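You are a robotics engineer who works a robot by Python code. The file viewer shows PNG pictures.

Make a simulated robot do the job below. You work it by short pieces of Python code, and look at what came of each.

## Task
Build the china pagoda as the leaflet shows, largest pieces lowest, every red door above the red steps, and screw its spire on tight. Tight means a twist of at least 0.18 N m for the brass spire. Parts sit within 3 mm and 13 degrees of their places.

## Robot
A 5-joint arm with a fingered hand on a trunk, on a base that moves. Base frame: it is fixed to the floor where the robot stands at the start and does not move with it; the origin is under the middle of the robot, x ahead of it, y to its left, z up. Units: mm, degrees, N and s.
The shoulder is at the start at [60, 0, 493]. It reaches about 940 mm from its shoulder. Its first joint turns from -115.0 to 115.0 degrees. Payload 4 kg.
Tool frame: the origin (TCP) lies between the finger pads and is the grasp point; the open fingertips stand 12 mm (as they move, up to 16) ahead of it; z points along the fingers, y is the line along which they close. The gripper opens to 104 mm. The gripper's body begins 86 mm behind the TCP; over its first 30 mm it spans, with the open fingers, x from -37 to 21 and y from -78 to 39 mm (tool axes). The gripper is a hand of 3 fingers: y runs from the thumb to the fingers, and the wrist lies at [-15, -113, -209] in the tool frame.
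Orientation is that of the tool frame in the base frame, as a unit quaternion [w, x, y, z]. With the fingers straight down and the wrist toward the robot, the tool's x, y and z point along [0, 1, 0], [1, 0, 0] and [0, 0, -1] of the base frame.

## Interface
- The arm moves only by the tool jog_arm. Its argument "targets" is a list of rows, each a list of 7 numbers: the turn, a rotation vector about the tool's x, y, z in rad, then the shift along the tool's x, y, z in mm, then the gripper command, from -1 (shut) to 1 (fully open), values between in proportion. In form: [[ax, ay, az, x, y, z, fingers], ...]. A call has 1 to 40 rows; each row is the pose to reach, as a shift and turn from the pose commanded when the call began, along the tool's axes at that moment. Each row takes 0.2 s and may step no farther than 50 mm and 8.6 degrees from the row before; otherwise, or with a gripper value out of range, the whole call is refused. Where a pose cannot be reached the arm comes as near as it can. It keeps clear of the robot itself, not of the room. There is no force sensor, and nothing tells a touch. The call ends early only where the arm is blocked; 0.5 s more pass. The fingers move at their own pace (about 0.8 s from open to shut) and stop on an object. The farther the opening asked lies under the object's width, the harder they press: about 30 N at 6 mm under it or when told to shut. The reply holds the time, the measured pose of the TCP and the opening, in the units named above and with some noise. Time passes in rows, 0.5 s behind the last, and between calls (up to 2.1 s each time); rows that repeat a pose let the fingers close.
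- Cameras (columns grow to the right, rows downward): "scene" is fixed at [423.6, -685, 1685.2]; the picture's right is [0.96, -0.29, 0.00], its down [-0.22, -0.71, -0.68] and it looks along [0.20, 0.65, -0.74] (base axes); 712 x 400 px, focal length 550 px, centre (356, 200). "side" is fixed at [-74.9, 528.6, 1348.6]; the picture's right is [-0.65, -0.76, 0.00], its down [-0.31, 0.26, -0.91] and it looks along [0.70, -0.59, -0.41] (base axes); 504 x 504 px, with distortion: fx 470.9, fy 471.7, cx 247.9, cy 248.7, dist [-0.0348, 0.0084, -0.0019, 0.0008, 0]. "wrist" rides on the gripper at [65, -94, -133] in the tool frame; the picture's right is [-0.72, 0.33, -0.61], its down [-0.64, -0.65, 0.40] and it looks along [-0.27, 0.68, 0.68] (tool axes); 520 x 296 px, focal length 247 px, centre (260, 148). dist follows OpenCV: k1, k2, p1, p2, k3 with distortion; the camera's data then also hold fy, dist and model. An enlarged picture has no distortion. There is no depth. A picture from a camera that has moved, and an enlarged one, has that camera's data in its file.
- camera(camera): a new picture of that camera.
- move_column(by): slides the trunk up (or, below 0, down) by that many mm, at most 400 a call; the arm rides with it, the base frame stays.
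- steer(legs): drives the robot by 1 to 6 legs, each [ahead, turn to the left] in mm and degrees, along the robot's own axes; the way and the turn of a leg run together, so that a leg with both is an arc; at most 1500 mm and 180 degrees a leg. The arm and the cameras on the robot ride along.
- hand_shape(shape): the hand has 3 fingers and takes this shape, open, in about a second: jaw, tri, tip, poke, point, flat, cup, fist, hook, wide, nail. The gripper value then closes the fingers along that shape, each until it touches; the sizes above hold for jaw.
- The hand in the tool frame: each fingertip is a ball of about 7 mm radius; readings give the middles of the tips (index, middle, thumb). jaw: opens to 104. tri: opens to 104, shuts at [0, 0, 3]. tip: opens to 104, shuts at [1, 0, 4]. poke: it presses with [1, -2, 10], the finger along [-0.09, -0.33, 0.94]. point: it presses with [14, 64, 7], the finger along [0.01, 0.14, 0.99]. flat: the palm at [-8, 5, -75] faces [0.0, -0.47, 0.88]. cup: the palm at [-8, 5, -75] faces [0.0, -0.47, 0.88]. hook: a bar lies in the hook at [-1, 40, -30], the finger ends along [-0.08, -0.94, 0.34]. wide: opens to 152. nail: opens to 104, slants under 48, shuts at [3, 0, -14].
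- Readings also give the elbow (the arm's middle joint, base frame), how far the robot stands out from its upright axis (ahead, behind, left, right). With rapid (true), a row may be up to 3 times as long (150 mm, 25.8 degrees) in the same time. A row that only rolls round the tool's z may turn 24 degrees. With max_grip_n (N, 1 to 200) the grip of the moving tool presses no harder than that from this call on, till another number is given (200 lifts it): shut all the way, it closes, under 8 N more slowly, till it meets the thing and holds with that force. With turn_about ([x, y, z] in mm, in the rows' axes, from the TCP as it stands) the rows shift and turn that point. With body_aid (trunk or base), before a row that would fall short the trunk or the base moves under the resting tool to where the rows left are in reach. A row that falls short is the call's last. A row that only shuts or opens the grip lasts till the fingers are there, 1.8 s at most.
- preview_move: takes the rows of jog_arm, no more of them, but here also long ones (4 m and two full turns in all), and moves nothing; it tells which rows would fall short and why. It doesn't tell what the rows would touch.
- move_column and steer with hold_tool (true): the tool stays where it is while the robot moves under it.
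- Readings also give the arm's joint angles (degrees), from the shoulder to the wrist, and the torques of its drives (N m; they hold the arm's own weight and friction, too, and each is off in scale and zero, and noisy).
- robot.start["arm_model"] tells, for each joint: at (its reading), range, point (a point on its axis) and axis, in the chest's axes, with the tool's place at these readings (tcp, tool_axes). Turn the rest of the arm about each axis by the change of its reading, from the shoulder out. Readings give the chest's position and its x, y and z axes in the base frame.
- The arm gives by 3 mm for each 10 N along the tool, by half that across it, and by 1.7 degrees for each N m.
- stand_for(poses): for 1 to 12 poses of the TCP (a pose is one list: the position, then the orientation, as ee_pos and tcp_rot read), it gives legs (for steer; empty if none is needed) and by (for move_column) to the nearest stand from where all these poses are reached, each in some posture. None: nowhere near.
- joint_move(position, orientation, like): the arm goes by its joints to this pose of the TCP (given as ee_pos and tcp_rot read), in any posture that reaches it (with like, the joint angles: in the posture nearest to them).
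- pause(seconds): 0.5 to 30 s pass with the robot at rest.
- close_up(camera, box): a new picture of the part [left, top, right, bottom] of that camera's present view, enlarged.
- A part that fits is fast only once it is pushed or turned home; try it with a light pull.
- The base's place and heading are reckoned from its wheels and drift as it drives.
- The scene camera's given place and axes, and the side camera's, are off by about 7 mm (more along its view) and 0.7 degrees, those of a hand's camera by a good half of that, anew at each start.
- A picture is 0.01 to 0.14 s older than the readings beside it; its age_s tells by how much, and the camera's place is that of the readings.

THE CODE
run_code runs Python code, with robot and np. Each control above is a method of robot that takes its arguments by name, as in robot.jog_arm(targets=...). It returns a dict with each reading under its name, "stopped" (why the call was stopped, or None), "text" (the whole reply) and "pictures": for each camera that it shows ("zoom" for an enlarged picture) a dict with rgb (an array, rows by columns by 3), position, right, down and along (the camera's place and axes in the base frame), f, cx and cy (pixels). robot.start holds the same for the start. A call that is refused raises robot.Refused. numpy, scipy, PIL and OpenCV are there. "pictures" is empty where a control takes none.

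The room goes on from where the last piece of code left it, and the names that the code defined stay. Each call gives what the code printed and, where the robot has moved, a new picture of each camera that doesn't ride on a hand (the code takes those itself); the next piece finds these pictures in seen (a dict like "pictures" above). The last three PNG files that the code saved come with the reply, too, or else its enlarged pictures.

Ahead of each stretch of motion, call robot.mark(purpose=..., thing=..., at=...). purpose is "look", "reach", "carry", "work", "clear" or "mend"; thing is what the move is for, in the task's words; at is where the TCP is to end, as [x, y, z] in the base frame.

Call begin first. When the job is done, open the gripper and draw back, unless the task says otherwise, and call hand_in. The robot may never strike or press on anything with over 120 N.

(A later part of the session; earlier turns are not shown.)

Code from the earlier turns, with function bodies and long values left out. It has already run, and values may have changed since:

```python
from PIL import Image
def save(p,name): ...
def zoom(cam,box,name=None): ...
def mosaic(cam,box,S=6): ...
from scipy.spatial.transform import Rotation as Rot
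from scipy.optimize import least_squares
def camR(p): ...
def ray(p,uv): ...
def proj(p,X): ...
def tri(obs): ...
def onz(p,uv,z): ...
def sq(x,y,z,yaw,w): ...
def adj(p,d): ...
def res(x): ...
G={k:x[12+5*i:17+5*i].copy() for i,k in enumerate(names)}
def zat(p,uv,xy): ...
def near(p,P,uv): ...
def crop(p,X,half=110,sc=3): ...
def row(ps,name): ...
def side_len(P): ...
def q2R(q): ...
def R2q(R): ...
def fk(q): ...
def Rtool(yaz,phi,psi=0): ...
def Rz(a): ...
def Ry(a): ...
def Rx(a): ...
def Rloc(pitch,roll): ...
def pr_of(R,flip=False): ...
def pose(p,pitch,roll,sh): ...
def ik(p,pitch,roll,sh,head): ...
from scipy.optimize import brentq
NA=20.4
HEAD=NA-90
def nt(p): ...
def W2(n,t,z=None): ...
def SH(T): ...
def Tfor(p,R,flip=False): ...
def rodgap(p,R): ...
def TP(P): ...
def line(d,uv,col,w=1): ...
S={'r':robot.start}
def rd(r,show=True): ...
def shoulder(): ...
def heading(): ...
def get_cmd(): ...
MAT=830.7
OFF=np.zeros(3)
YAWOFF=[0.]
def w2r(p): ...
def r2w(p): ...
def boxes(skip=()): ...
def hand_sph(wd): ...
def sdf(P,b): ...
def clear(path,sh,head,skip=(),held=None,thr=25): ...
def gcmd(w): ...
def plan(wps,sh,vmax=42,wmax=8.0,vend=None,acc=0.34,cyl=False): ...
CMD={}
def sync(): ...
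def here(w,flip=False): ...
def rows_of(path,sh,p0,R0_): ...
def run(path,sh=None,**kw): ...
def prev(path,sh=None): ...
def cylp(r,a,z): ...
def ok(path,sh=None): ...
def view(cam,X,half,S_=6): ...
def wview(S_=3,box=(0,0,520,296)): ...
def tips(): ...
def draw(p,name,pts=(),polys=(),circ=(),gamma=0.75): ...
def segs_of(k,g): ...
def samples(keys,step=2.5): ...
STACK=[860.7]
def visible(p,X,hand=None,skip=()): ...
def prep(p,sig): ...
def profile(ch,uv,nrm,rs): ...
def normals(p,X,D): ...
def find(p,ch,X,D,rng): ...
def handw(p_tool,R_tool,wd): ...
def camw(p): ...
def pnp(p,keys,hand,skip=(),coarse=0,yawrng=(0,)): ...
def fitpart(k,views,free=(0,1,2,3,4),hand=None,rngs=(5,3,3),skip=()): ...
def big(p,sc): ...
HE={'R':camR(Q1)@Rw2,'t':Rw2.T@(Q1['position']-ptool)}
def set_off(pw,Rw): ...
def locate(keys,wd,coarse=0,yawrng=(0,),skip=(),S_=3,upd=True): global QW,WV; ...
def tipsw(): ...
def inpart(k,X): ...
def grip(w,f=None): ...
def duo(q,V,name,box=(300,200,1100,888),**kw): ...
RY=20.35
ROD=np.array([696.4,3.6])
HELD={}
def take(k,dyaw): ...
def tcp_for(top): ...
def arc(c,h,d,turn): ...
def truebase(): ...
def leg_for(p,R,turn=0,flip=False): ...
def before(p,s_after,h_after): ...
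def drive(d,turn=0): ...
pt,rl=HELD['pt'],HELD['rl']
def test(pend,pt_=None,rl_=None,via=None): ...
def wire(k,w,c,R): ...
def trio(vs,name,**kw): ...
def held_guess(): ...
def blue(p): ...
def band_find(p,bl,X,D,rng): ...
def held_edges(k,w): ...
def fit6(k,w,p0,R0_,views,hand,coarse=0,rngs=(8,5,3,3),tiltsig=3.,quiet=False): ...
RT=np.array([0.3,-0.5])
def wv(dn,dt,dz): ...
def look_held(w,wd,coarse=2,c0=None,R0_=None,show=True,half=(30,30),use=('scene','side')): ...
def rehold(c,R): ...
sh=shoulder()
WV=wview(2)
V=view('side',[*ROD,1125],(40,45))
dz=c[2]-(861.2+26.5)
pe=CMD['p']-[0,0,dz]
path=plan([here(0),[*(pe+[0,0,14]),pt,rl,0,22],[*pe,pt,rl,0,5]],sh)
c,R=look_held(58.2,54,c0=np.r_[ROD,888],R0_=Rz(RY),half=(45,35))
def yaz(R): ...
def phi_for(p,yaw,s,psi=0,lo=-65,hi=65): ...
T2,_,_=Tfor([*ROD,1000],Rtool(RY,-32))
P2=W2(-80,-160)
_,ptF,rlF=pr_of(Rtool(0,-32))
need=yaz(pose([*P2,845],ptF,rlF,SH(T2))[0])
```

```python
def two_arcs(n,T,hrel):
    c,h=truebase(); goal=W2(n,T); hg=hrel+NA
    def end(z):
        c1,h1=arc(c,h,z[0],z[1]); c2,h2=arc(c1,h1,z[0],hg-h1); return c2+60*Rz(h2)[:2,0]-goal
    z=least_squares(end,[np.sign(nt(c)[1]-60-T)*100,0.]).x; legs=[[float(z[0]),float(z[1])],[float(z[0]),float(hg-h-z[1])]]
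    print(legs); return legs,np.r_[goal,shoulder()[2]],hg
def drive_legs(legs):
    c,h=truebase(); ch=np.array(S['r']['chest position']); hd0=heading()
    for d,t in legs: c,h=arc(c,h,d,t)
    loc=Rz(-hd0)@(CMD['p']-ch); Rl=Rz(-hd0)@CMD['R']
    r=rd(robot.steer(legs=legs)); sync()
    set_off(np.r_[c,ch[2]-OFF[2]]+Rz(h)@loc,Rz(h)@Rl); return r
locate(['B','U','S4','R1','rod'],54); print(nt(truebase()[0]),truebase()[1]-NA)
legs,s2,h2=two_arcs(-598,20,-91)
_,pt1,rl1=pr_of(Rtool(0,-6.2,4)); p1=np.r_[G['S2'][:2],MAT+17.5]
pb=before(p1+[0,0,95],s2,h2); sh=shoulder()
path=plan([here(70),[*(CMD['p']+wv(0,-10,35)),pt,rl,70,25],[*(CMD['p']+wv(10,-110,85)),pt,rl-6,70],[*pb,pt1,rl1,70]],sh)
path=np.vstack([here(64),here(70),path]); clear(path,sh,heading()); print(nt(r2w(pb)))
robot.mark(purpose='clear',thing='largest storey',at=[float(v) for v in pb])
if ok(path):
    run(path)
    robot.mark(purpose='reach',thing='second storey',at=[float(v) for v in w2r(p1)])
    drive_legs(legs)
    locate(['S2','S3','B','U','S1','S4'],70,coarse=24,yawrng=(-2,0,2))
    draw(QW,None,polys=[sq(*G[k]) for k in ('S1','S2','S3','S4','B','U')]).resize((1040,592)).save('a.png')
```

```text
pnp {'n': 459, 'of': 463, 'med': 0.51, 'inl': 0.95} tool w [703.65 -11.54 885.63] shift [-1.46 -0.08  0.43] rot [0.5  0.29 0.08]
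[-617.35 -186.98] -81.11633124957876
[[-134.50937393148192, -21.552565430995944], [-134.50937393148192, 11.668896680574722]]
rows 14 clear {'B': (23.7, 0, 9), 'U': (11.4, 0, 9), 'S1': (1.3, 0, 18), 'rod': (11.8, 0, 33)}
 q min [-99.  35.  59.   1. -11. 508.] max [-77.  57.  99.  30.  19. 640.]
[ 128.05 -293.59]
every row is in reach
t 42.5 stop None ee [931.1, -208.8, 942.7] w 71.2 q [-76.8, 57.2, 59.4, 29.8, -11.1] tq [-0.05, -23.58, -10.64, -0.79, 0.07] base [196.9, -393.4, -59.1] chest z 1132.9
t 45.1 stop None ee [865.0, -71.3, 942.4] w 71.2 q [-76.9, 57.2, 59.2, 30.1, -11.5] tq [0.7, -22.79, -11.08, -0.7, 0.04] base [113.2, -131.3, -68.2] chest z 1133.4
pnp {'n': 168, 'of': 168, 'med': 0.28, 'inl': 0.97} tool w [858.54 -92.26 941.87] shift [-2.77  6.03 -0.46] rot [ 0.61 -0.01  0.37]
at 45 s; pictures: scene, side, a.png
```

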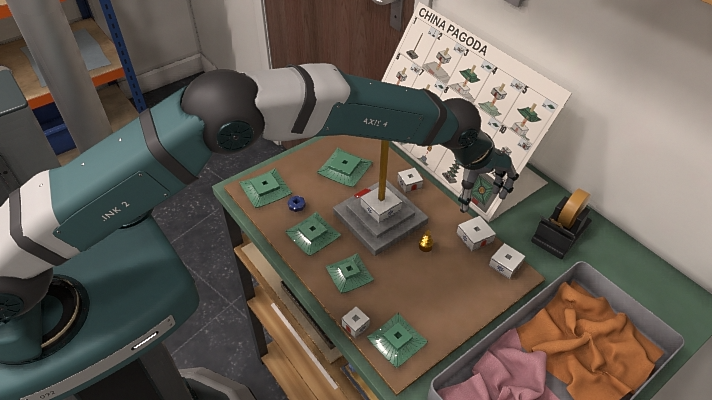

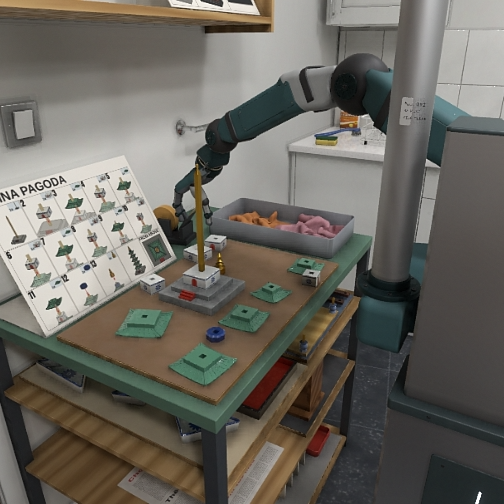

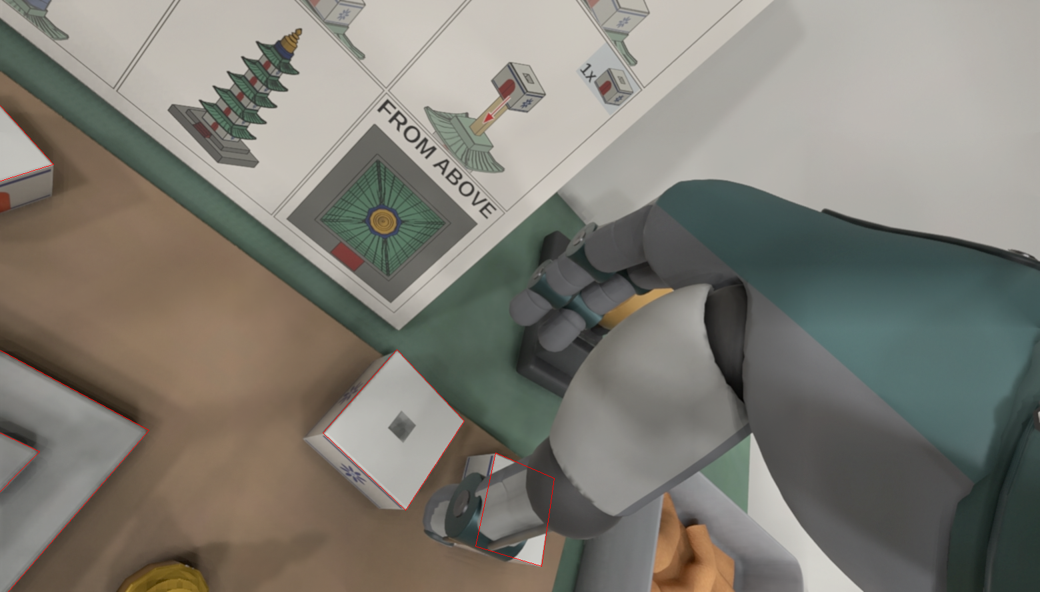

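```python
VS=view('scene',[*ROD,860],(56,44)); VD=view('side',[*ROD,860],(50,36))
for k in ('B','U','S1'):
    o=G[k].copy(); print(k,fitpart(k,[VS,VD],free=(0,1,2,3)),G[k],G[k]-o)
sh=shoulder(); print('base',nt(truebase()[0]),truebase()[1]-NA)
p1r=w2r(p1); print('misalign',yaz(pose(p1r,pt1,rl1,sh)[0])-YAWOFF[0]-G['S2'][3])
R2_,_=pose(w2r(np.r_[P2,848]),180-pt1,rl1+180,sh); print('yaw after',G['S2'][3]-NA+(yaz(R2_)-yaz(pose(p1r,pt1,rl1,sh)[0]))%360-180)
path=plan([here(70),[*(p1r+[0,0,30]),pt1,rl1,68,32],[*p1r,pt1,rl1,66,16]],sh); clear(path,sh,heading())
run(path); grip(0,16); print(S['r']['fingertips'])
locate(['S3','B','U','S1'],52,upd=False)
VS=view('scene',G['S2'][:3],(30,28)); VD=view('side',G['S2'][:3],(28,22)); o=G['S2'].copy()
c,R=fit6('S2',52.3,G['S2'][:3],Rz(G['S2'][3]),[VS,VD],handw(S['pw'],S['Rw'],52),coarse=2)
print(inpart('S2',tipsw())); trio([VS,VD],'a.png',polys=[c+sq(0,0,0,0,52.3)@R.T])
```

```text
B (399, 0.15) [696.33   3.81 848.95  20.34 139.81] [ 0.24  0.03 -0.27  0.08  0.  ]
U (262, 0.18) [696.35   3.53 861.26  20.2   99.54] [ 0.2   0.13 -0.25 -0.22  0.  ]
S1 (204, 0.58) [696.32   3.82 888.61  20.63  58.2 ] [-0.08  0.22  0.61  0.28  0.  ]
base [-599.78   85.32] -90.8624378104445
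misalign 4.823215083991727
yaw after -14.601511516912979
rows 6 clear {'S2': (5.7, 5, 0), 'mat': (3.6, 5, 0), 'leaflet': (17.3, 5, 2)}
 q min [-77.  59.  57.  23. -11. 642.] max [-76.  67.  59.  29. -11. 646.]
t 46.8 stop None ee [868.6, -79.9, 850.2] w 67.0 q [-76.2, 66.6, 57.2, 22.8, -11.6] tq [-0.06, -23.3, -10.66, -0.61, 0.06] base [113.3, -131.4, -68.2] chest z 1133.4
t 48.2 stop None ee [869.0, -79.8, 849.8] w 46.3 q [-76.2, 66.7, 57.0, 22.9, -11.6] tq [-0.38, -24.21, -10.5, -0.79, 0.06] base [113.3, -131.4, -68.2] chest z 1133.4
[[6.2, 30.3, 4.1], [-11.2, 28.2, 4.6], [0.4, -32.3, 2.2]]
pnp {'n': 39, 'of': 39, 'med': 0.19, 'inl': 1.0} tool w [861.42 -99.37 848.92] shift [ 0.08 -1.08  0.72] rot [ 0.16  0.04 -0.04]
fit6 n [95, 107] med 0.19 top z 857.5 nt [ 118.21 -153.04] lean nt [ 0.94 -0.12] yaw 10.56
[[ 29.21   7.14  11.39]
 [ 28.66 -10.33  12.87]
 [-32.38  -3.62  18.25]]
at 48 s; pictures: scene, side, a.png
```

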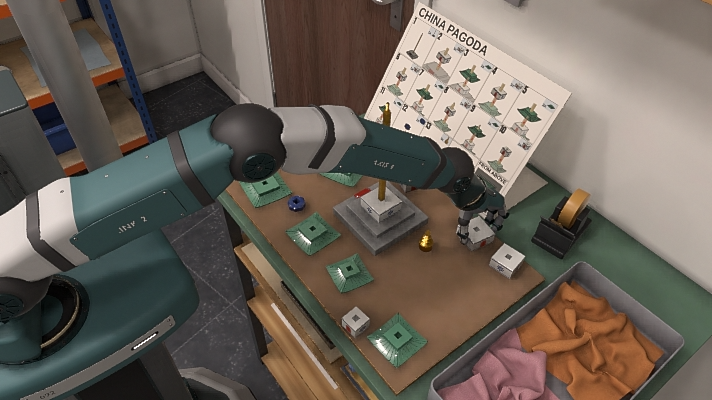

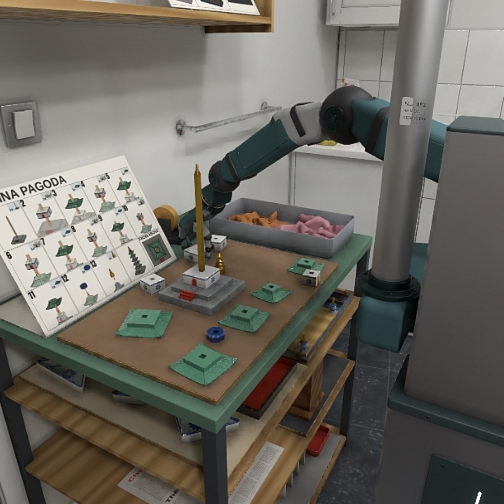

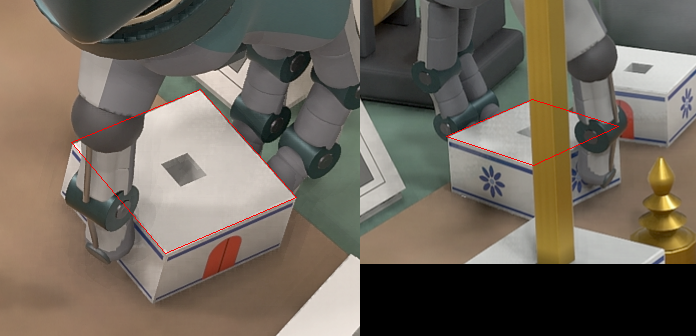

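```python
G['S2'][:4]=[*c,10.56]; S['pw']=r2w(CMD['p']); zpick=CMD['p'][2]
take('S2',180)
def flip_wps(pa,pb_,pt1,rl1,dirn=1,lift=70,w=0,bulge=np.zeros(3),n=6):
    W=[]
    for s in np.linspace(0,1,n+1)[1:-1]:
        p=pa+(pb_-pa)*s+bulge*np.sin(np.pi*s); p[2]+=lift*np.sin(np.pi*s)**.6
        W.append([*p,90-(90-pt1)*np.cos(np.pi*s),rl1+dirn*180*s,w])
    return W
pe=w2r(np.r_[P2,0]); pe[2]=zpick
path=plan([here(0),[*(CMD['p']+[0,0,22]),pt1,rl1,0,14]]+flip_wps(CMD['p']+[0,0,22],pe+[0,0,25],pt1,rl1,lift=50,bulge=wv(0,-22,0))+[[*(pe+[0,0,25]),180-pt1,rl1+180,0],[*(pe+[0,0,6]),180-pt1,rl1+180,0,12]],sh)
p2=path.copy(); p2[:,5]=50; clear(p2,sh,heading(),held=HELD['pts'],thr=35)
robot.mark(purpose='carry',thing='second storey (turn its door round)',at=[float(v) for v in pe])
if ok(path):
    run(path)
    c,R=look_held(52.3,50,coarse=5,half=(36,32))
```

```text
held [-1.13 -1.51 -9.12] az 5.874486084886911 -> 185.8744860848869
rows 30 clear {'held-S3': (25.9, 2), 'mat': (10.2, 29, 0), 'held-mat': (6.4, 29), 'leaflet': (29.7, 0, 2), 'held-leaflet': (31.7, 0), 'held-R4e': (15.5, 29), 'held-R5e': (17.4, 29), 'R4e': (28.3, 29, 0), 'R5e': (25.9, 29, 9)}
 q min [-76.  55.  44.  24. -11. 621.] max [-69.  68.  67.  97. 169. 671.]
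would fall short: row 27 (row 27: the arm can't take that pose from this posture; short by 11.0 mm and 354.0 degrees; another posture of the arm reaches the last pose; with body_aid the robot looks for a place from which the rows are in reach)
at 48 s; pictures: scene, side
```

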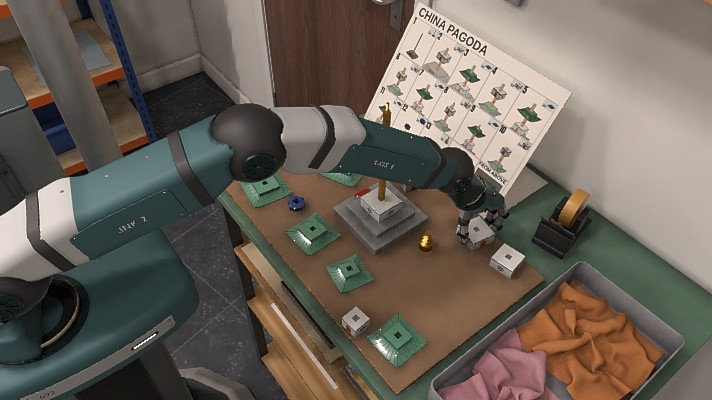

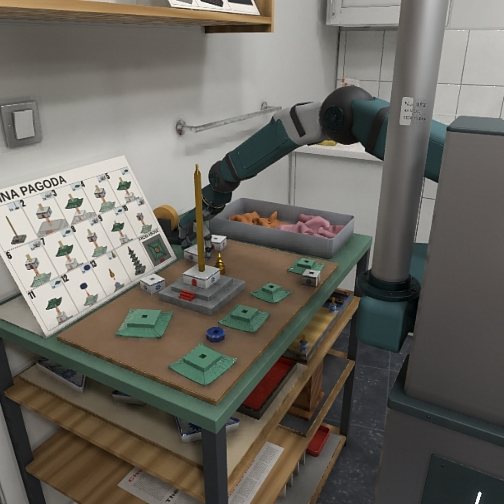

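```python
def rows_of(path,sh,p0,R0_):
    rows=[]; last=np.zeros(3)
    for s in path:
        R,_=pose(s[:3],s[3],s[4],sh); v=Rot.from_matrix(R0_.T@R).as_rotvec(); n=np.linalg.norm(v)
        if n>1e-6:
            v2=v*(1-2*np.pi/n)
            if np.linalg.norm(v2-last)<np.linalg.norm(v-last): v=v2
        last=v; rows.append([*map(float,v),*map(float,R0_.T@(s[:3]-p0)),gcmd(s[5])])
    return rows
if ok(path):
    run(path)
    c,R=look_held(52.3,50,coarse=5,half=(36,32))
```

```text
every row is in reach
t 54.6 stop None ee [684.1, -161.9, 856.4] w 45.1 q [-72.0, 67.6, 54.0, 92.0, 168.3] tq [0.04, -24.08, -8.76, 0.59, 0.0] base [113.3, -131.4, -68.2] chest z 1133.4
fit6 n [70, 111] med 0.22 top z 862.8 nt [ -79.74 -165.24] lean nt [-0.84 -1.06] yaw -173.41
at 55 s; pictures: scene, side, a.png
```

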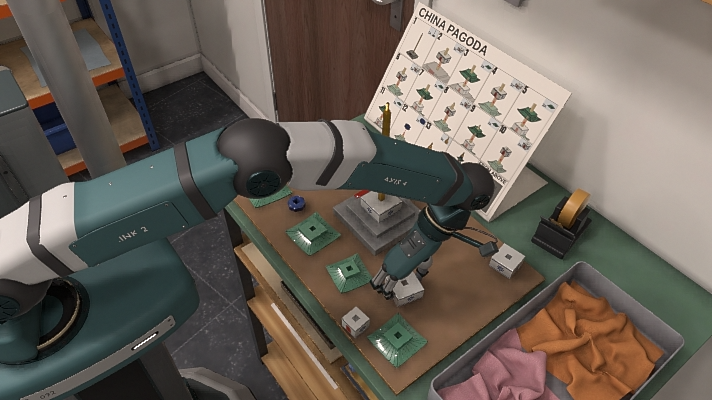

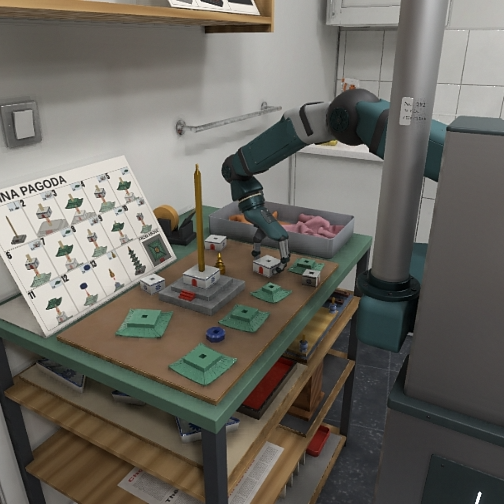

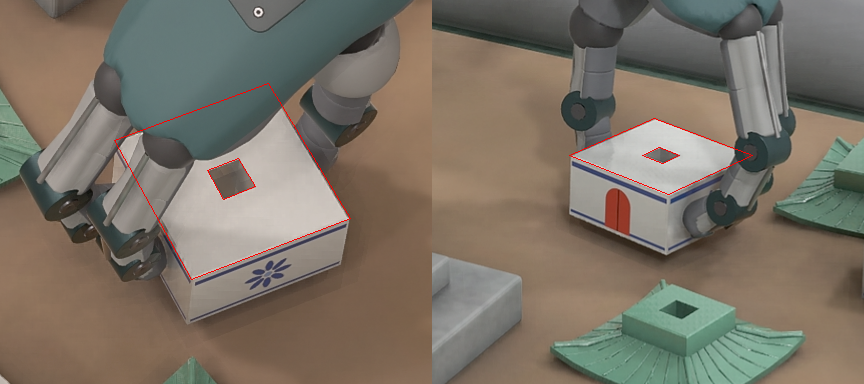

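```python
pd=CMD['p']-[0,0,c[2]-857.0]; ptf,rlf=180-pt1,rl1+180
run(np.array([[*(pd+[0,0,2]),ptf,rlf,0],[*pd,ptf,rlf,0]]))
G['S2']=np.array([c[0],c[1],857.1,6.6,52.3])
_,ptR,rlR=pr_of(Rtool(0,-32)); print(ptR,rlR)
pb=w2r(W2(-118,-150,950))
W=[[*pd,ptf,rlf,66],[*(pd+[0,0,38]),ptf,rlf,66,25]]
for s in (.2,.4,.6,.8):
    p=pd+(pb-pd)*s; p[2]=pd[2]+38+(pb[2]-pd[2]-38)*np.sin(np.pi/2*min(1,s*1.6)); W.append([*p,ptf+(ptR-ptf)*s,rlf+(rlR-rlf)*s,66])
W.append([*pb,ptR,rlR,66])
path=np.vstack([[*pd,ptf,rlf,62],[*pd,ptf,rlf,66],plan(W,sh,wmax=8.4)]); clear(path,sh,heading(),thr=35)
robot.mark(purpose='clear',thing='second storey',at=[float(v) for v in pb])
if ok(path):
    run(path)
    r=rd(robot.hand_shape(shape='tip')); print(r['fingertips'])
    pw=r2w(CMD['p']); VS=view('scene',pw+[0,0,25],(45,45)); VD=view('side',pw+[0,0,25],(45,45)); trio([VS,VD],'a.png')
    VS=view('scene',G['S2'][:3],(30,28)); VD=view('side',G['S2'][:3],(28,22))
    g=G.pop('S2'); c,R=fit6('S2',52.3,g[:3],Rz(g[3]),[VS,VD],handw(pw,Rz(-YAWOFF[0])@CMD['R'],104),coarse=2); G['S2']=np.array([*c[:2],857.1,np.degrees(np.arctan2(R[1,0],R[0,0])),52.3])
```

```text
t 55.3 stop None ee [686.1, -161.5, 849.7] w 45.1 q [-72.0, 68.4, 53.5, 91.7, 168.3] tq [-0.29, -22.36, -9.02, 0.57, 0.08] base [113.3, -131.4, -68.2] chest z 1133.4
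42.63155964895319 -46.07669118041092
rows 33 clear {'R4e': (27.7, 0, 0), 'R5e': (24.1, 1, 9), 'S2': (3.3, 0, 18), 'mat': (3.8, 1, 0)}
 q min [-73.  22.  53. -19. -46. 364.] max [-67.  69. 129.  94. 169. 654.]
every row is in reach
t 63.0 stop None ee [647.8, -166.4, 950.2] w 67.0 q [-72.5, 22.4, 129.7, -19.5, -46.1] tq [-0.13, -13.12, -7.29, -0.79, 0.12] base [113.3, -131.4, -68.2] chest z 1133.4
t 63.9 stop None ee [647.6, -166.3, 950.3] w 91.8 q [-72.5, 22.4, 129.7, -19.5, -46.0] tq [-0.05, -12.96, -7.32, -0.82, 0.04] base [113.3, -131.4, -68.2] chest z 1133.4
[[1.2, 58.7, 2.1], [-9.3, -3.9, -44.6], [-0.4, -60.0, 0.5]]
fit6 n [120, 183] med 0.35 top z 856.7 nt [ -79.19 -164.85] lean nt [0.12 0.05] yaw 6.69
at 65 s; pictures: scene, side, a.png
```

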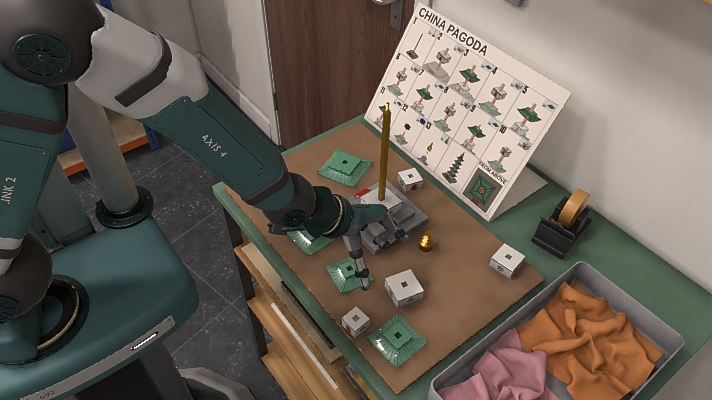

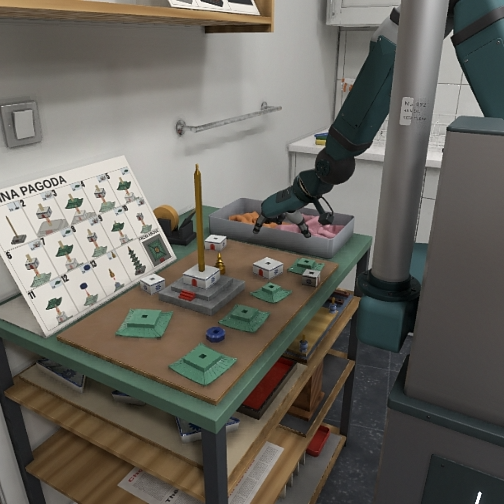

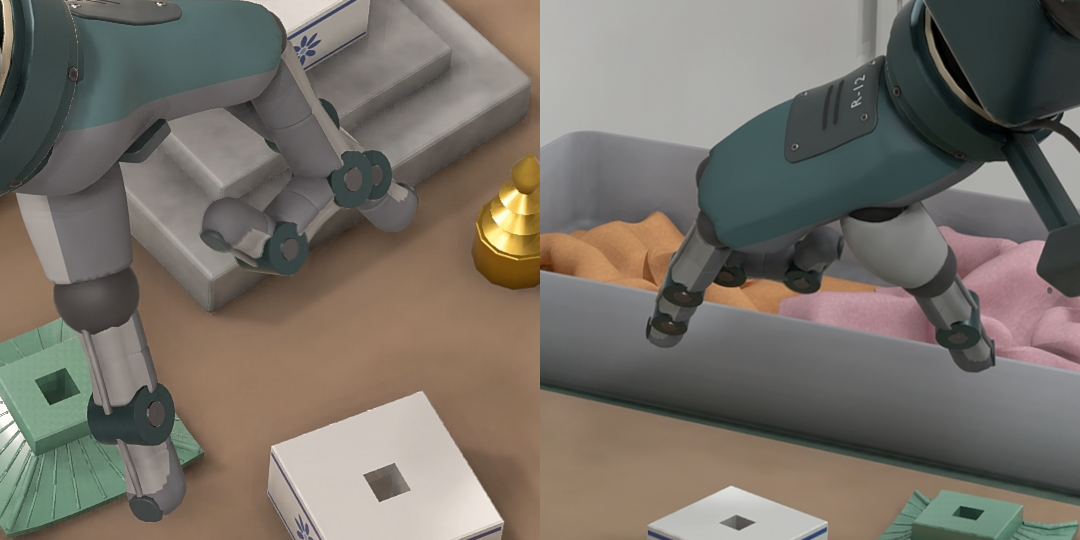

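```python
locate(['S2','B','U','S1','R5','rod'],104,coarse=6,upd=False)
pw=r2w(CMD['p']); VS=view('scene',pw+[0,0,25],(45,45)); VD=view('side',pw+[0,0,25],(45,45))
def ray_tool(p,uv,xx):
    o,d=ray(p,uv); o=S['Rw'].T@(o-S['pw']); d=S['Rw'].T@d; return o+d*(xx-o[0])/d[0]
for xx in (-16,-19,-22): print(xx,'dip',ray_tool(VS,(290,252),xx),'pip',ray_tool(VS,(352,180),xx))
for xx in (-4,-1,2): print(xx,'dip',ray_tool(VD,(803-540,281),xx),'pip',ray_tool(VD,(731-540,276),xx))
F=np.array(S['r']['fingertips'])
A1=big(view('scene',S['pw']+S['Rw']@[-10,10,-38],(22,22)),3)
trio([A1,crop(QW,S['pw']+S['Rw']@[-10,10,-38],260,1)],'a.png',circ=tipsw(),polys=[S['pw']+np.array([[0,yy,3],[-.53*110,yy,3-.848*110]])@S['Rw'].T for yy in (-5,5)])
```

```text
pnp {'n': 360, 'of': 361, 'med': 0.29, 'inl': 0.98} tool w [ 639.96 -179.93  950.14] shift [ 1.87 -1.8   0.14] rot [0.47 0.76 0.06]
-16 dip [-16.     2.98 -27.65] pip [-16.    34.08 -27.68]
-19 dip [-19.     0.54 -29.98] pip [-19.    31.48 -30.  ]
-22 dip [-22.    -1.91 -32.3 ] pip [-22.    28.88 -32.32]
-4 dip [ -4.     3.15 -27.42] pip [ -4.    30.53 -27.55]
-1 dip [ -1.     2.49 -31.22] pip [ -1.    29.73 -31.36]
2 dip [  2.     1.82 -35.02] pip [  2.    28.94 -35.16]
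at 69 s; pictures: a.png
```

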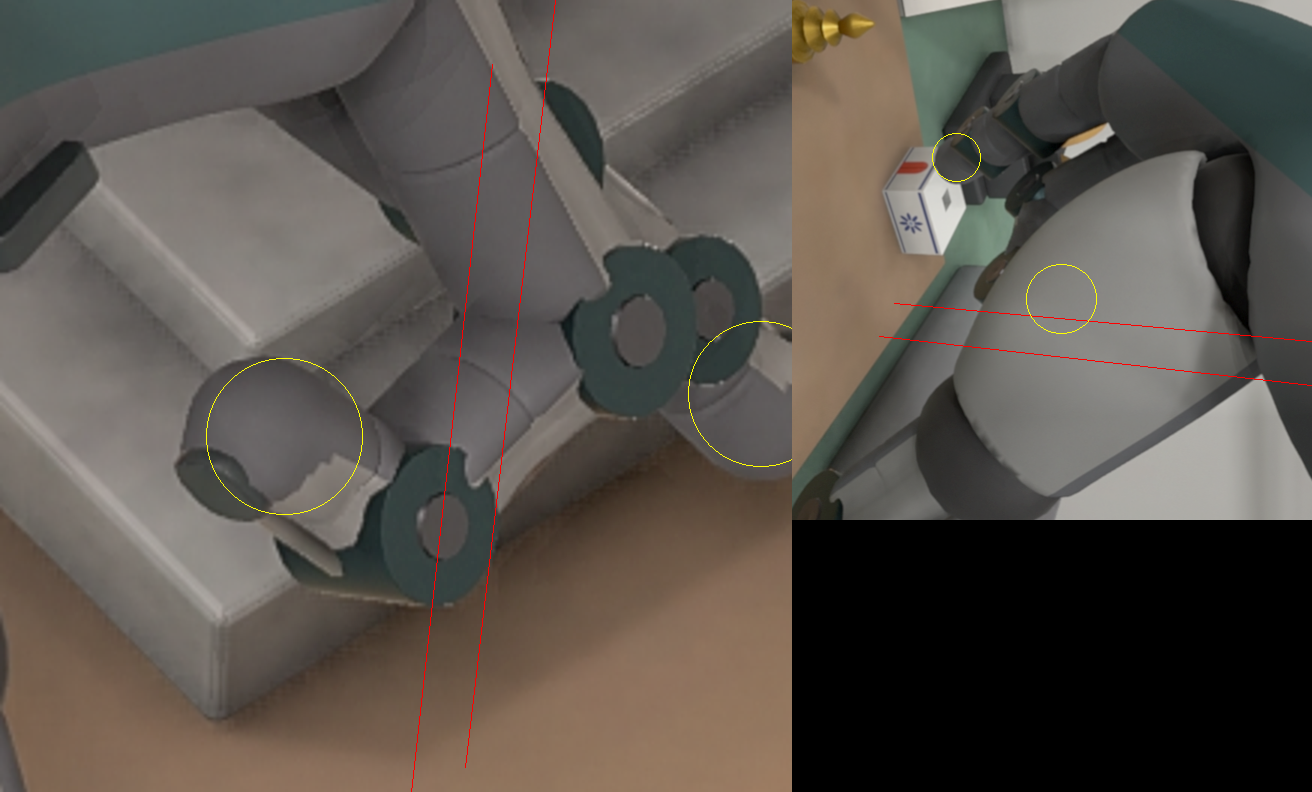

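```python
FI=np.array([5.8,0,4.2]); FT=np.array([0,0,2.8])
def roof_grasp(k,phi,hz=17.6,yaw=None,w=None,top=None):
    g=G[k]; w=g[4] if w is None else w; yaw=g[3] if yaw is None else yaw
    fi=FI+[0,w/2+5.5,0]; ft=FT-[0,w/2+5.5,0]
    psi=brentq(lambda ps:(Rtool(0,phi,ps)@(fi-ft))[2],-20,20); v=Rtool(0,phi,psi)@(fi-ft)
    R=Rtool(yaw-np.degrees(np.arctan2(v[1],v[0])),phi,psi)
    return np.r_[g[:2],MAT+hz]-R@(fi+ft)/2,R
pR,RR=roof_grasp('R1',-33); _,ptR,rlR=pr_of(RR); print(pR,ptR,rlR)
locate(['S2','B','U','S1','R5','rod'],104,coarse=0)
d,s2,h2=leg_for(pR,RR,0)
print('hand after drive',nt(r2w(CMD['p'])[:2]+d*Rz(truebase()[1])[:2,0]))
robot.mark(purpose='reach',thing='largest roof',at=[float(v) for v in w2r(pR)])
rd(robot.hand_shape(shape='jaw'))
drive(d,0); sh=shoulder()
path=plan([here(104),[*w2r(W2(-50,165,935)),ptR,rlR,80],[*w2r(pR+[0,0,42]),ptR,rlR,68]],sh); clear(path,sh,heading(),thr=45)
```

```text
[668.78 164.63 852.8 ] 38.92416903282589 -44.308409899502536
pnp {'n': 359, 'of': 361, 'med': 0.27, 'inl': 0.99} tool w [ 639.98 -179.89  950.13] shift [ 1.89 -1.77  0.13] rot [0.46 0.76 0.06]
leg -307.6 0 shoulder nt [-593.65  329.41] head -90.8 q [-77.  50. 102. -23. -44.] D 497
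hand after drive [-112.31  155.23]
t 73.8 stop None ee [647.7, -166.3, 950.2] w 93.1 q [-72.5, 22.4, 129.6, -19.4, -46.0] tq [-0.16, -13.27, -7.34, -0.93, 0.07] base [113.3, -131.4, -68.2] chest z 1133.4
t 76.0 stop None ee [533.1, 126.7, 949.8] w 95.2 q [-72.5, 22.4, 129.7, -19.5, -46.0] tq [-1.03, -12.92, -7.69, -0.79, 0.09] base [-4.2, 162.7, -68.8] chest z 1133.2
rows 6 clear {'R1': (35.7, 5, 18)}
 q min [-77.  24. 103. -22. -46. 371.] max [-73.  44. 128. -18. -44. 490.]
at 76 s; pictures: scene, side, 384_zoom.png, 385_zoom.png, 386_zoom.png
```

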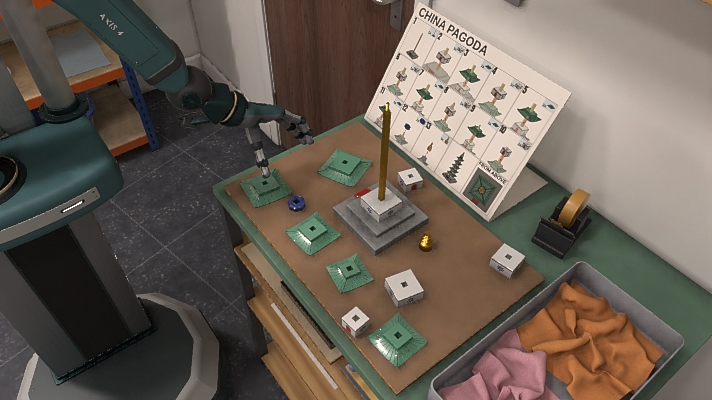

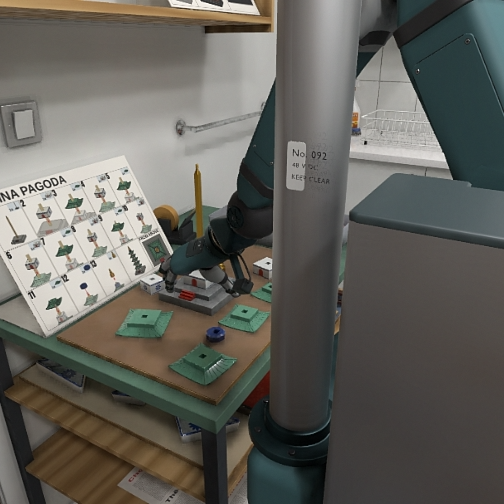

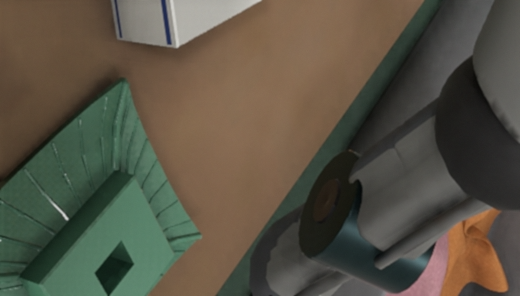

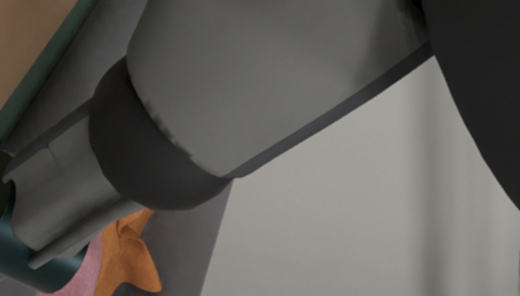

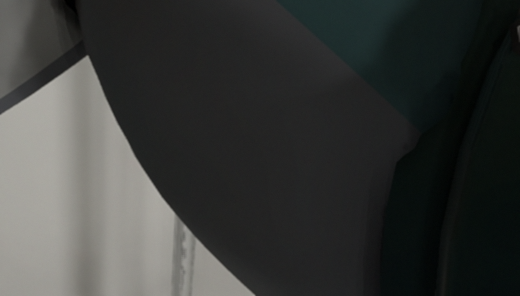

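```python
def allkeys(): return [k for k in G if k[0] in 'SRBU']+['rod']
def tiny(): Image.new('RGB',(8,8)).save('a.png')
locate(allkeys(),104,coarse=14,yawrng=(-1,0,1)); print('base',nt(truebase()[0]),truebase()[1]-NA)
Rg=Rz(-YAWOFF[0])@pose(w2r(pR),ptR,rlR,sh)[0]; print('misalign',yaz(Rg)-yaz(RR))
path=plan([here(104),[*w2r(W2(-40,165,925)),ptR,rlR,80],[*w2r(pR+[0,0,24]),ptR,rlR,66]],sh); clear(path,sh,heading(),thr=30)
if ok(path):
    run(path); locate(allkeys(),66); print(S['r']['fingertips'],inpart('R1',tipsw()))
    VS=view('scene',G['R1'][:3]+[0,0,10],(36,32))
    duo(QW,big(VS,2),'a.png',box=(380,120,1100,888),circ=tipsw(),polys=[sq(*G['R1'])])
```

```text
pnp {'n': 457, 'of': 459, 'med': 0.49, 'inl': 0.94} tool w [534.1  114.75 949.99] shift [-2.92  4.8  -0.14] rot [ 0.56  0.39 -0.2 ]
base [-593.97  395.64] -90.86089549667804
misalign -0.5079192653763158
rows 7 clear {'R1': (18.9, 6, 18), 'R1e': (27.5, 6, 18)}
 q min [-76.  24. 102. -23. -46. 370.] max [-73.  47. 128. -20. -44. 495.]
every row is in reach
t 83.2 stop None ee [663.4, 180.4, 878.5] w 70.6 q [-76.3, 46.8, 102.2, -19.9, -44.5] tq [-0.6, -19.68, -8.09, -0.88, 0.11] base [-4.2, 162.7, -68.8] chest z 1133.8
pnp {'n': 127, 'of': 129, 'med': 0.48, 'inl': 0.98} tool w [669.52 162.5  874.6 ] shift [ 0.74 -2.13 -2.21] rot [ 0.57  0.14 -0.28]
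[[6.0, 41.0, 3.6], [-10.8, 39.9, 4.4], [0.0, -43.0, 4.0]] [[ 40.17  -2.62  40.56]
 [ 37.36 -17.05  48.81]
 [-43.98  -1.4   37.48]]
at 83 s; pictures: scene, side, a.png
```

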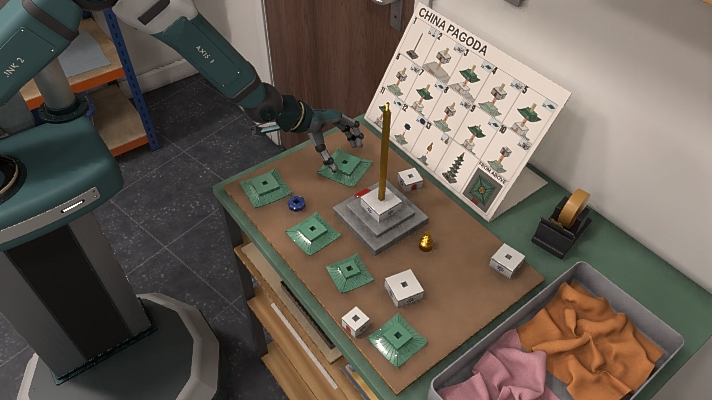

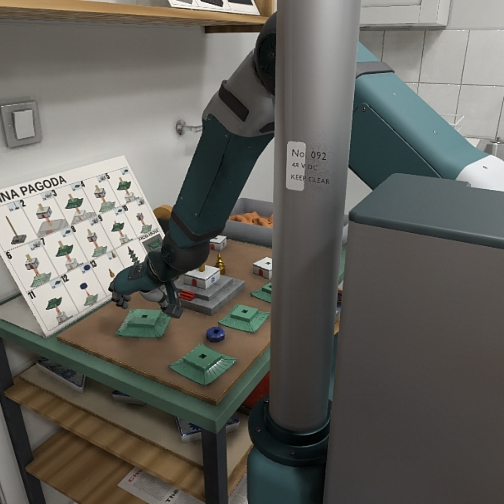

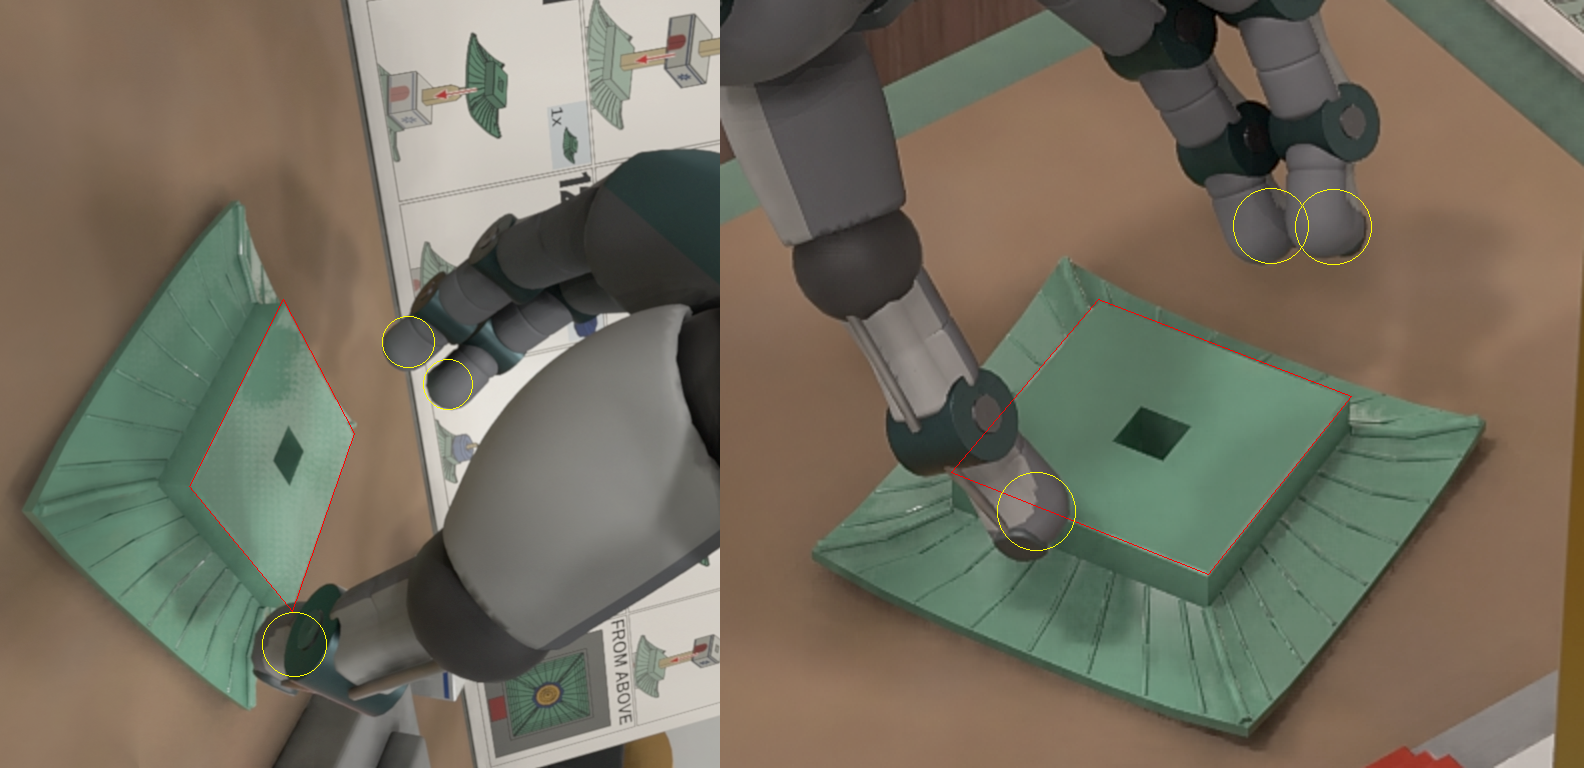

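```python
pg=w2r(pR+[0,0,-0.3])+0.7*(Rz(YAWOFF[0])@QW['along'])*[1,1,0]
path=plan([here(66),[*(pg+[0,0,10]),ptR,rlR,64,12],[*pg,ptR,rlR,64,7]],sh); run(path)
locate(allkeys(),64,upd=False); print(S['r']['fingertips'],inpart('R1',tipsw()))
VS=view('scene',G['R1'][:3],(28,24)); VD=view('side',G['R1'][:3],(32,24))
duo(QW,big(VD,2),'a.png',box=(500,330,1000,888),circ=tipsw(),polys=[sq(*G['R1'])])
```

```text
t 84.2 stop None ee [663.3, 182.3, 856.9] w 63.6 q [-76.5, 49.6, 101.3, -22.0, -44.3] tq [-0.25, -19.26, -7.22, -1.01, 0.07] base [-4.2, 162.7, -68.8] chest z 1133.8
pnp {'n': 99, 'of': 99, 'med': 0.26, 'inl': 0.99} tool w [667.29 165.8  854.75] shift [-2.14  1.17  2.25] rot [ 1.25 -0.52 -0.03]
[[5.9, 38.3, 3.8], [-11.0, 39.0, 3.3], [-0.4, -40.3, 3.6]] [[ 38.23   1.38  21.05]
 [ 37.04 -12.58  30.55]
 [-40.55   2.14  17.71]]
at 84 s; pictures: scene, side, a.png
```

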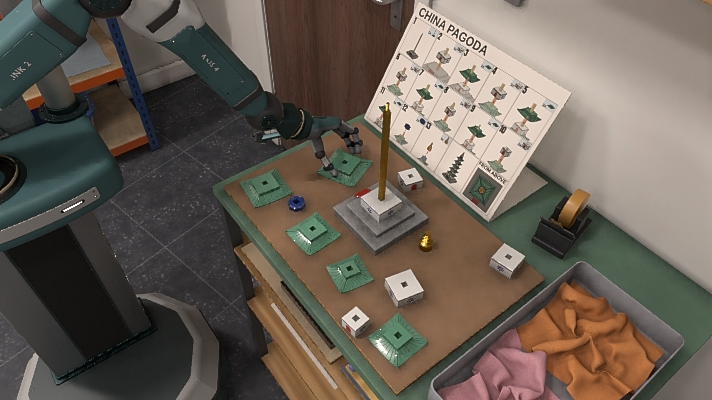

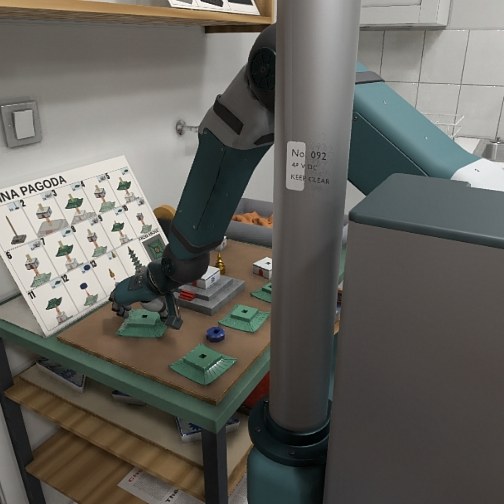

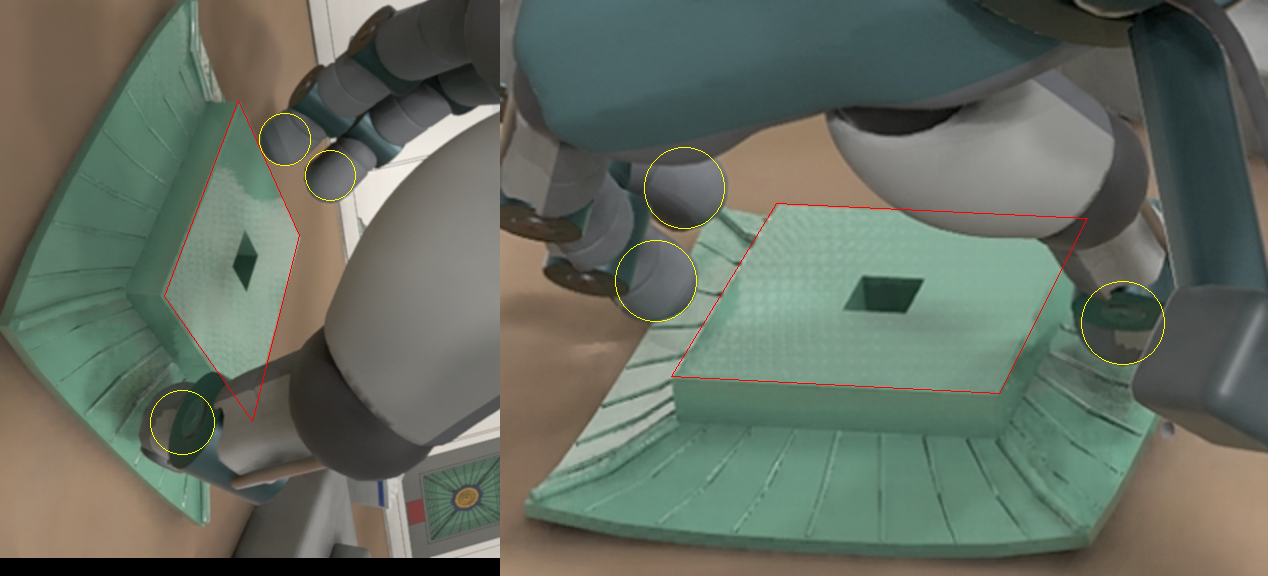

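```python
import inspect
BIAS=Rot.from_rotvec(np.radians([0.55,0.25,0])).as_matrix()
def pnp(p,keys,hand,skip=(),coarse=0,yawrng=(0,),tsig=0.06):
    X0,D0,W0,K0=samples(keys); q=dict(p)
    if coarse:
        v=visible(q,X0,hand,skip); X,D,Wt=X0[v],D0[v],W0[v]
        ch=prep(p,2.5); gx=np.stack([np.gradient(c,axis=1) for c in ch],-1); gy=np.stack([np.gradient(c,axis=0) for c in ch],-1); H,W=gx.shape[:2]
        best=(-1,); c0=X.mean(0)
        for yw in yawrng:
            Xr=(X-c0)@Rz(yw).T+c0; _,nr=normals(q,Xr,D@Rz(yw).T)
            for dx in np.arange(-coarse,coarse+.1,1.):
                for dy in np.arange(-coarse,coarse+.1,1.):
                    uv=proj(q,Xr+[dx,dy,0]).astype(int); i=uv[:,1].clip(0,H-1); j=uv[:,0].clip(0,W-1)
                    s=(np.minimum(np.linalg.norm(gx[i,j]*nr[:,:1]+gy[i,j]*nr[:,1:],axis=1),6)*Wt).sum()
                    if s>best[0]: best=(s,dx,dy,yw)
        _,dx,dy,yw=best
        q['position']=(np.array(q['position'])-c0-[dx,dy,0])@Rz(yw)+c0; q['right'],q['down'],q['along']=camR(q)@Rz(yw)
        if hand is not None: hand=np.c_[(hand[:,:3]-c0-[dx,dy,0])@Rz(yw)+c0,hand[:,3]]
    ch=prep(p,1.0); q0=dict(q); d=np.zeros(6)
    for rng in (10,7,4,3,3):
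        q=adj(q0,d); v=visible(q,X0,hand,skip); X,D,Wt=X0[v],D0[v],W0[v]
        m,nr,g=find(q,ch,X,D,rng); X,m,nr,Wt=X[g],m[g],nr[g],Wt[g]
        def f(d):
            e=((proj(adj(q0,d),X)-m)*nr).sum(1)*Wt; e=np.sign(e)*.6*np.sqrt(2*(np.sqrt(1+(e/.6)**2)-1))
            return np.r_[e,d[:2]/6,d[2]/.5,d[3:5]/tsig,d[5]/.5]
        s=least_squares(f,d+1e-4); d=s.x
    e=((proj(adj(q0,d),X)-m)*nr).sum(1)
    return adj(q0,d),dict(n=len(e),med=round(float(np.median(np.abs(e))),2),inl=round(float((np.abs(e)<1.5).mean()),2))
def locate(keys,wd,coarse=0,yawrng=(0,),skip=(),S_=3,upd=True,extra=None):
    global WV,QW
    WV=wview(S_)
    pw=r2w(CMD['p']); Rw=BIAS@Rz(-YAWOFF[0])@CMD['R']
    q=dict(WV); q['position']=pw+Rw@HE['t']; q['right'],q['down'],q['along']=HE['R']@Rw.T
    hw=handw(pw,Rw,wd)
    if extra is not None: hw=np.vstack([hw,extra])
    QW,info=pnp(q,keys,hw,skip,coarse,yawrng)
    R1_=camR(QW).T@HE['R']; p1=QW['position']-R1_@HE['t']
    print('pnp',info,'tool w',p1,'shift',p1-pw,'rot',np.degrees(Rot.from_matrix(R1_@Rw.T).as_rotvec()),'dz',round(CMD['p'][2]-p1[2],1))
    if upd: set_off(p1,BIAS.T@R1_)
    S['pw'],S['Rw']=p1,R1_
    return p1,R1_
OFF[2]-=1.5
locate(allkeys(),64); T_=inpart('R1',tipsw()); print(T_)
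ptR+=0.8
pg=CMD['p']+Rz(YAWOFF[0])@(Rz(G['R1'][3])@[-(T_[0,0]+T_[2,0])/2,-(T_[0,1]+T_[2,1])/2,17.3-(T_[0,2]+T_[2,2])/2]); print(pg-CMD['p'])
run(np.array([[*pg,ptR,rlR,62]]))
grip(43,10); print(S['r']['fingertips'])
locate(allkeys(),50,upd=False); print(inpart('R1',tipsw()))
VD=view('side',G['R1'][:3],(32,24))
duo(QW,big(VD,2),'a.png',box=(500,330,1000,888),circ=tipsw(),polys=[sq(*G['R1'])])
```

```text
pnp {'n': 97, 'med': 0.51, 'inl': 0.96} tool w [668.26 165.94 854.39] shift [-1.18  1.31  0.38] rot [ 0.01 -0.04 -0.3 ] dz 2.1
[[ 38.96   0.63  20.01]
 [ 37.87 -13.32  29.52]
 [-39.86   1.76  18.05]]
[ 1.17 -0.5  -1.73]
t 84.9 stop None ee [665.7, 182.4, 855.0] w 62.3 q [-76.5, 50.0, 100.4, -20.5, -44.4] tq [-0.04, -19.49, -7.8, -1.03, 0.14] base [-4.2, 162.7, -68.8] chest z 1133.8
t 86.2 stop None ee [666.0, 182.6, 855.1] w 46.9 q [-76.5, 50.0, 100.4, -20.6, -44.3] tq [-0.4, -19.54, -7.28, -0.91, 0.09] base [-4.2, 162.7, -68.8] chest z 1133.8
[[6.0, 32.0, 4.5], [-11.1, 30.1, 4.7], [-0.1, -31.6, 3.0]]
pnp {'n': 101, 'med': 0.69, 'inl': 0.84} tool w [668.33 165.21 852.73] shift [-1.08 -0.18  0.08] rot [ 0.04 -0.01  0.51] dz 2.0
[[ 32.21   0.58  16.92]
 [ 28.74 -13.82  25.67]
 [-31.69   0.85  17.7 ]]
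at 86 s; pictures: scene, side, a.png
```

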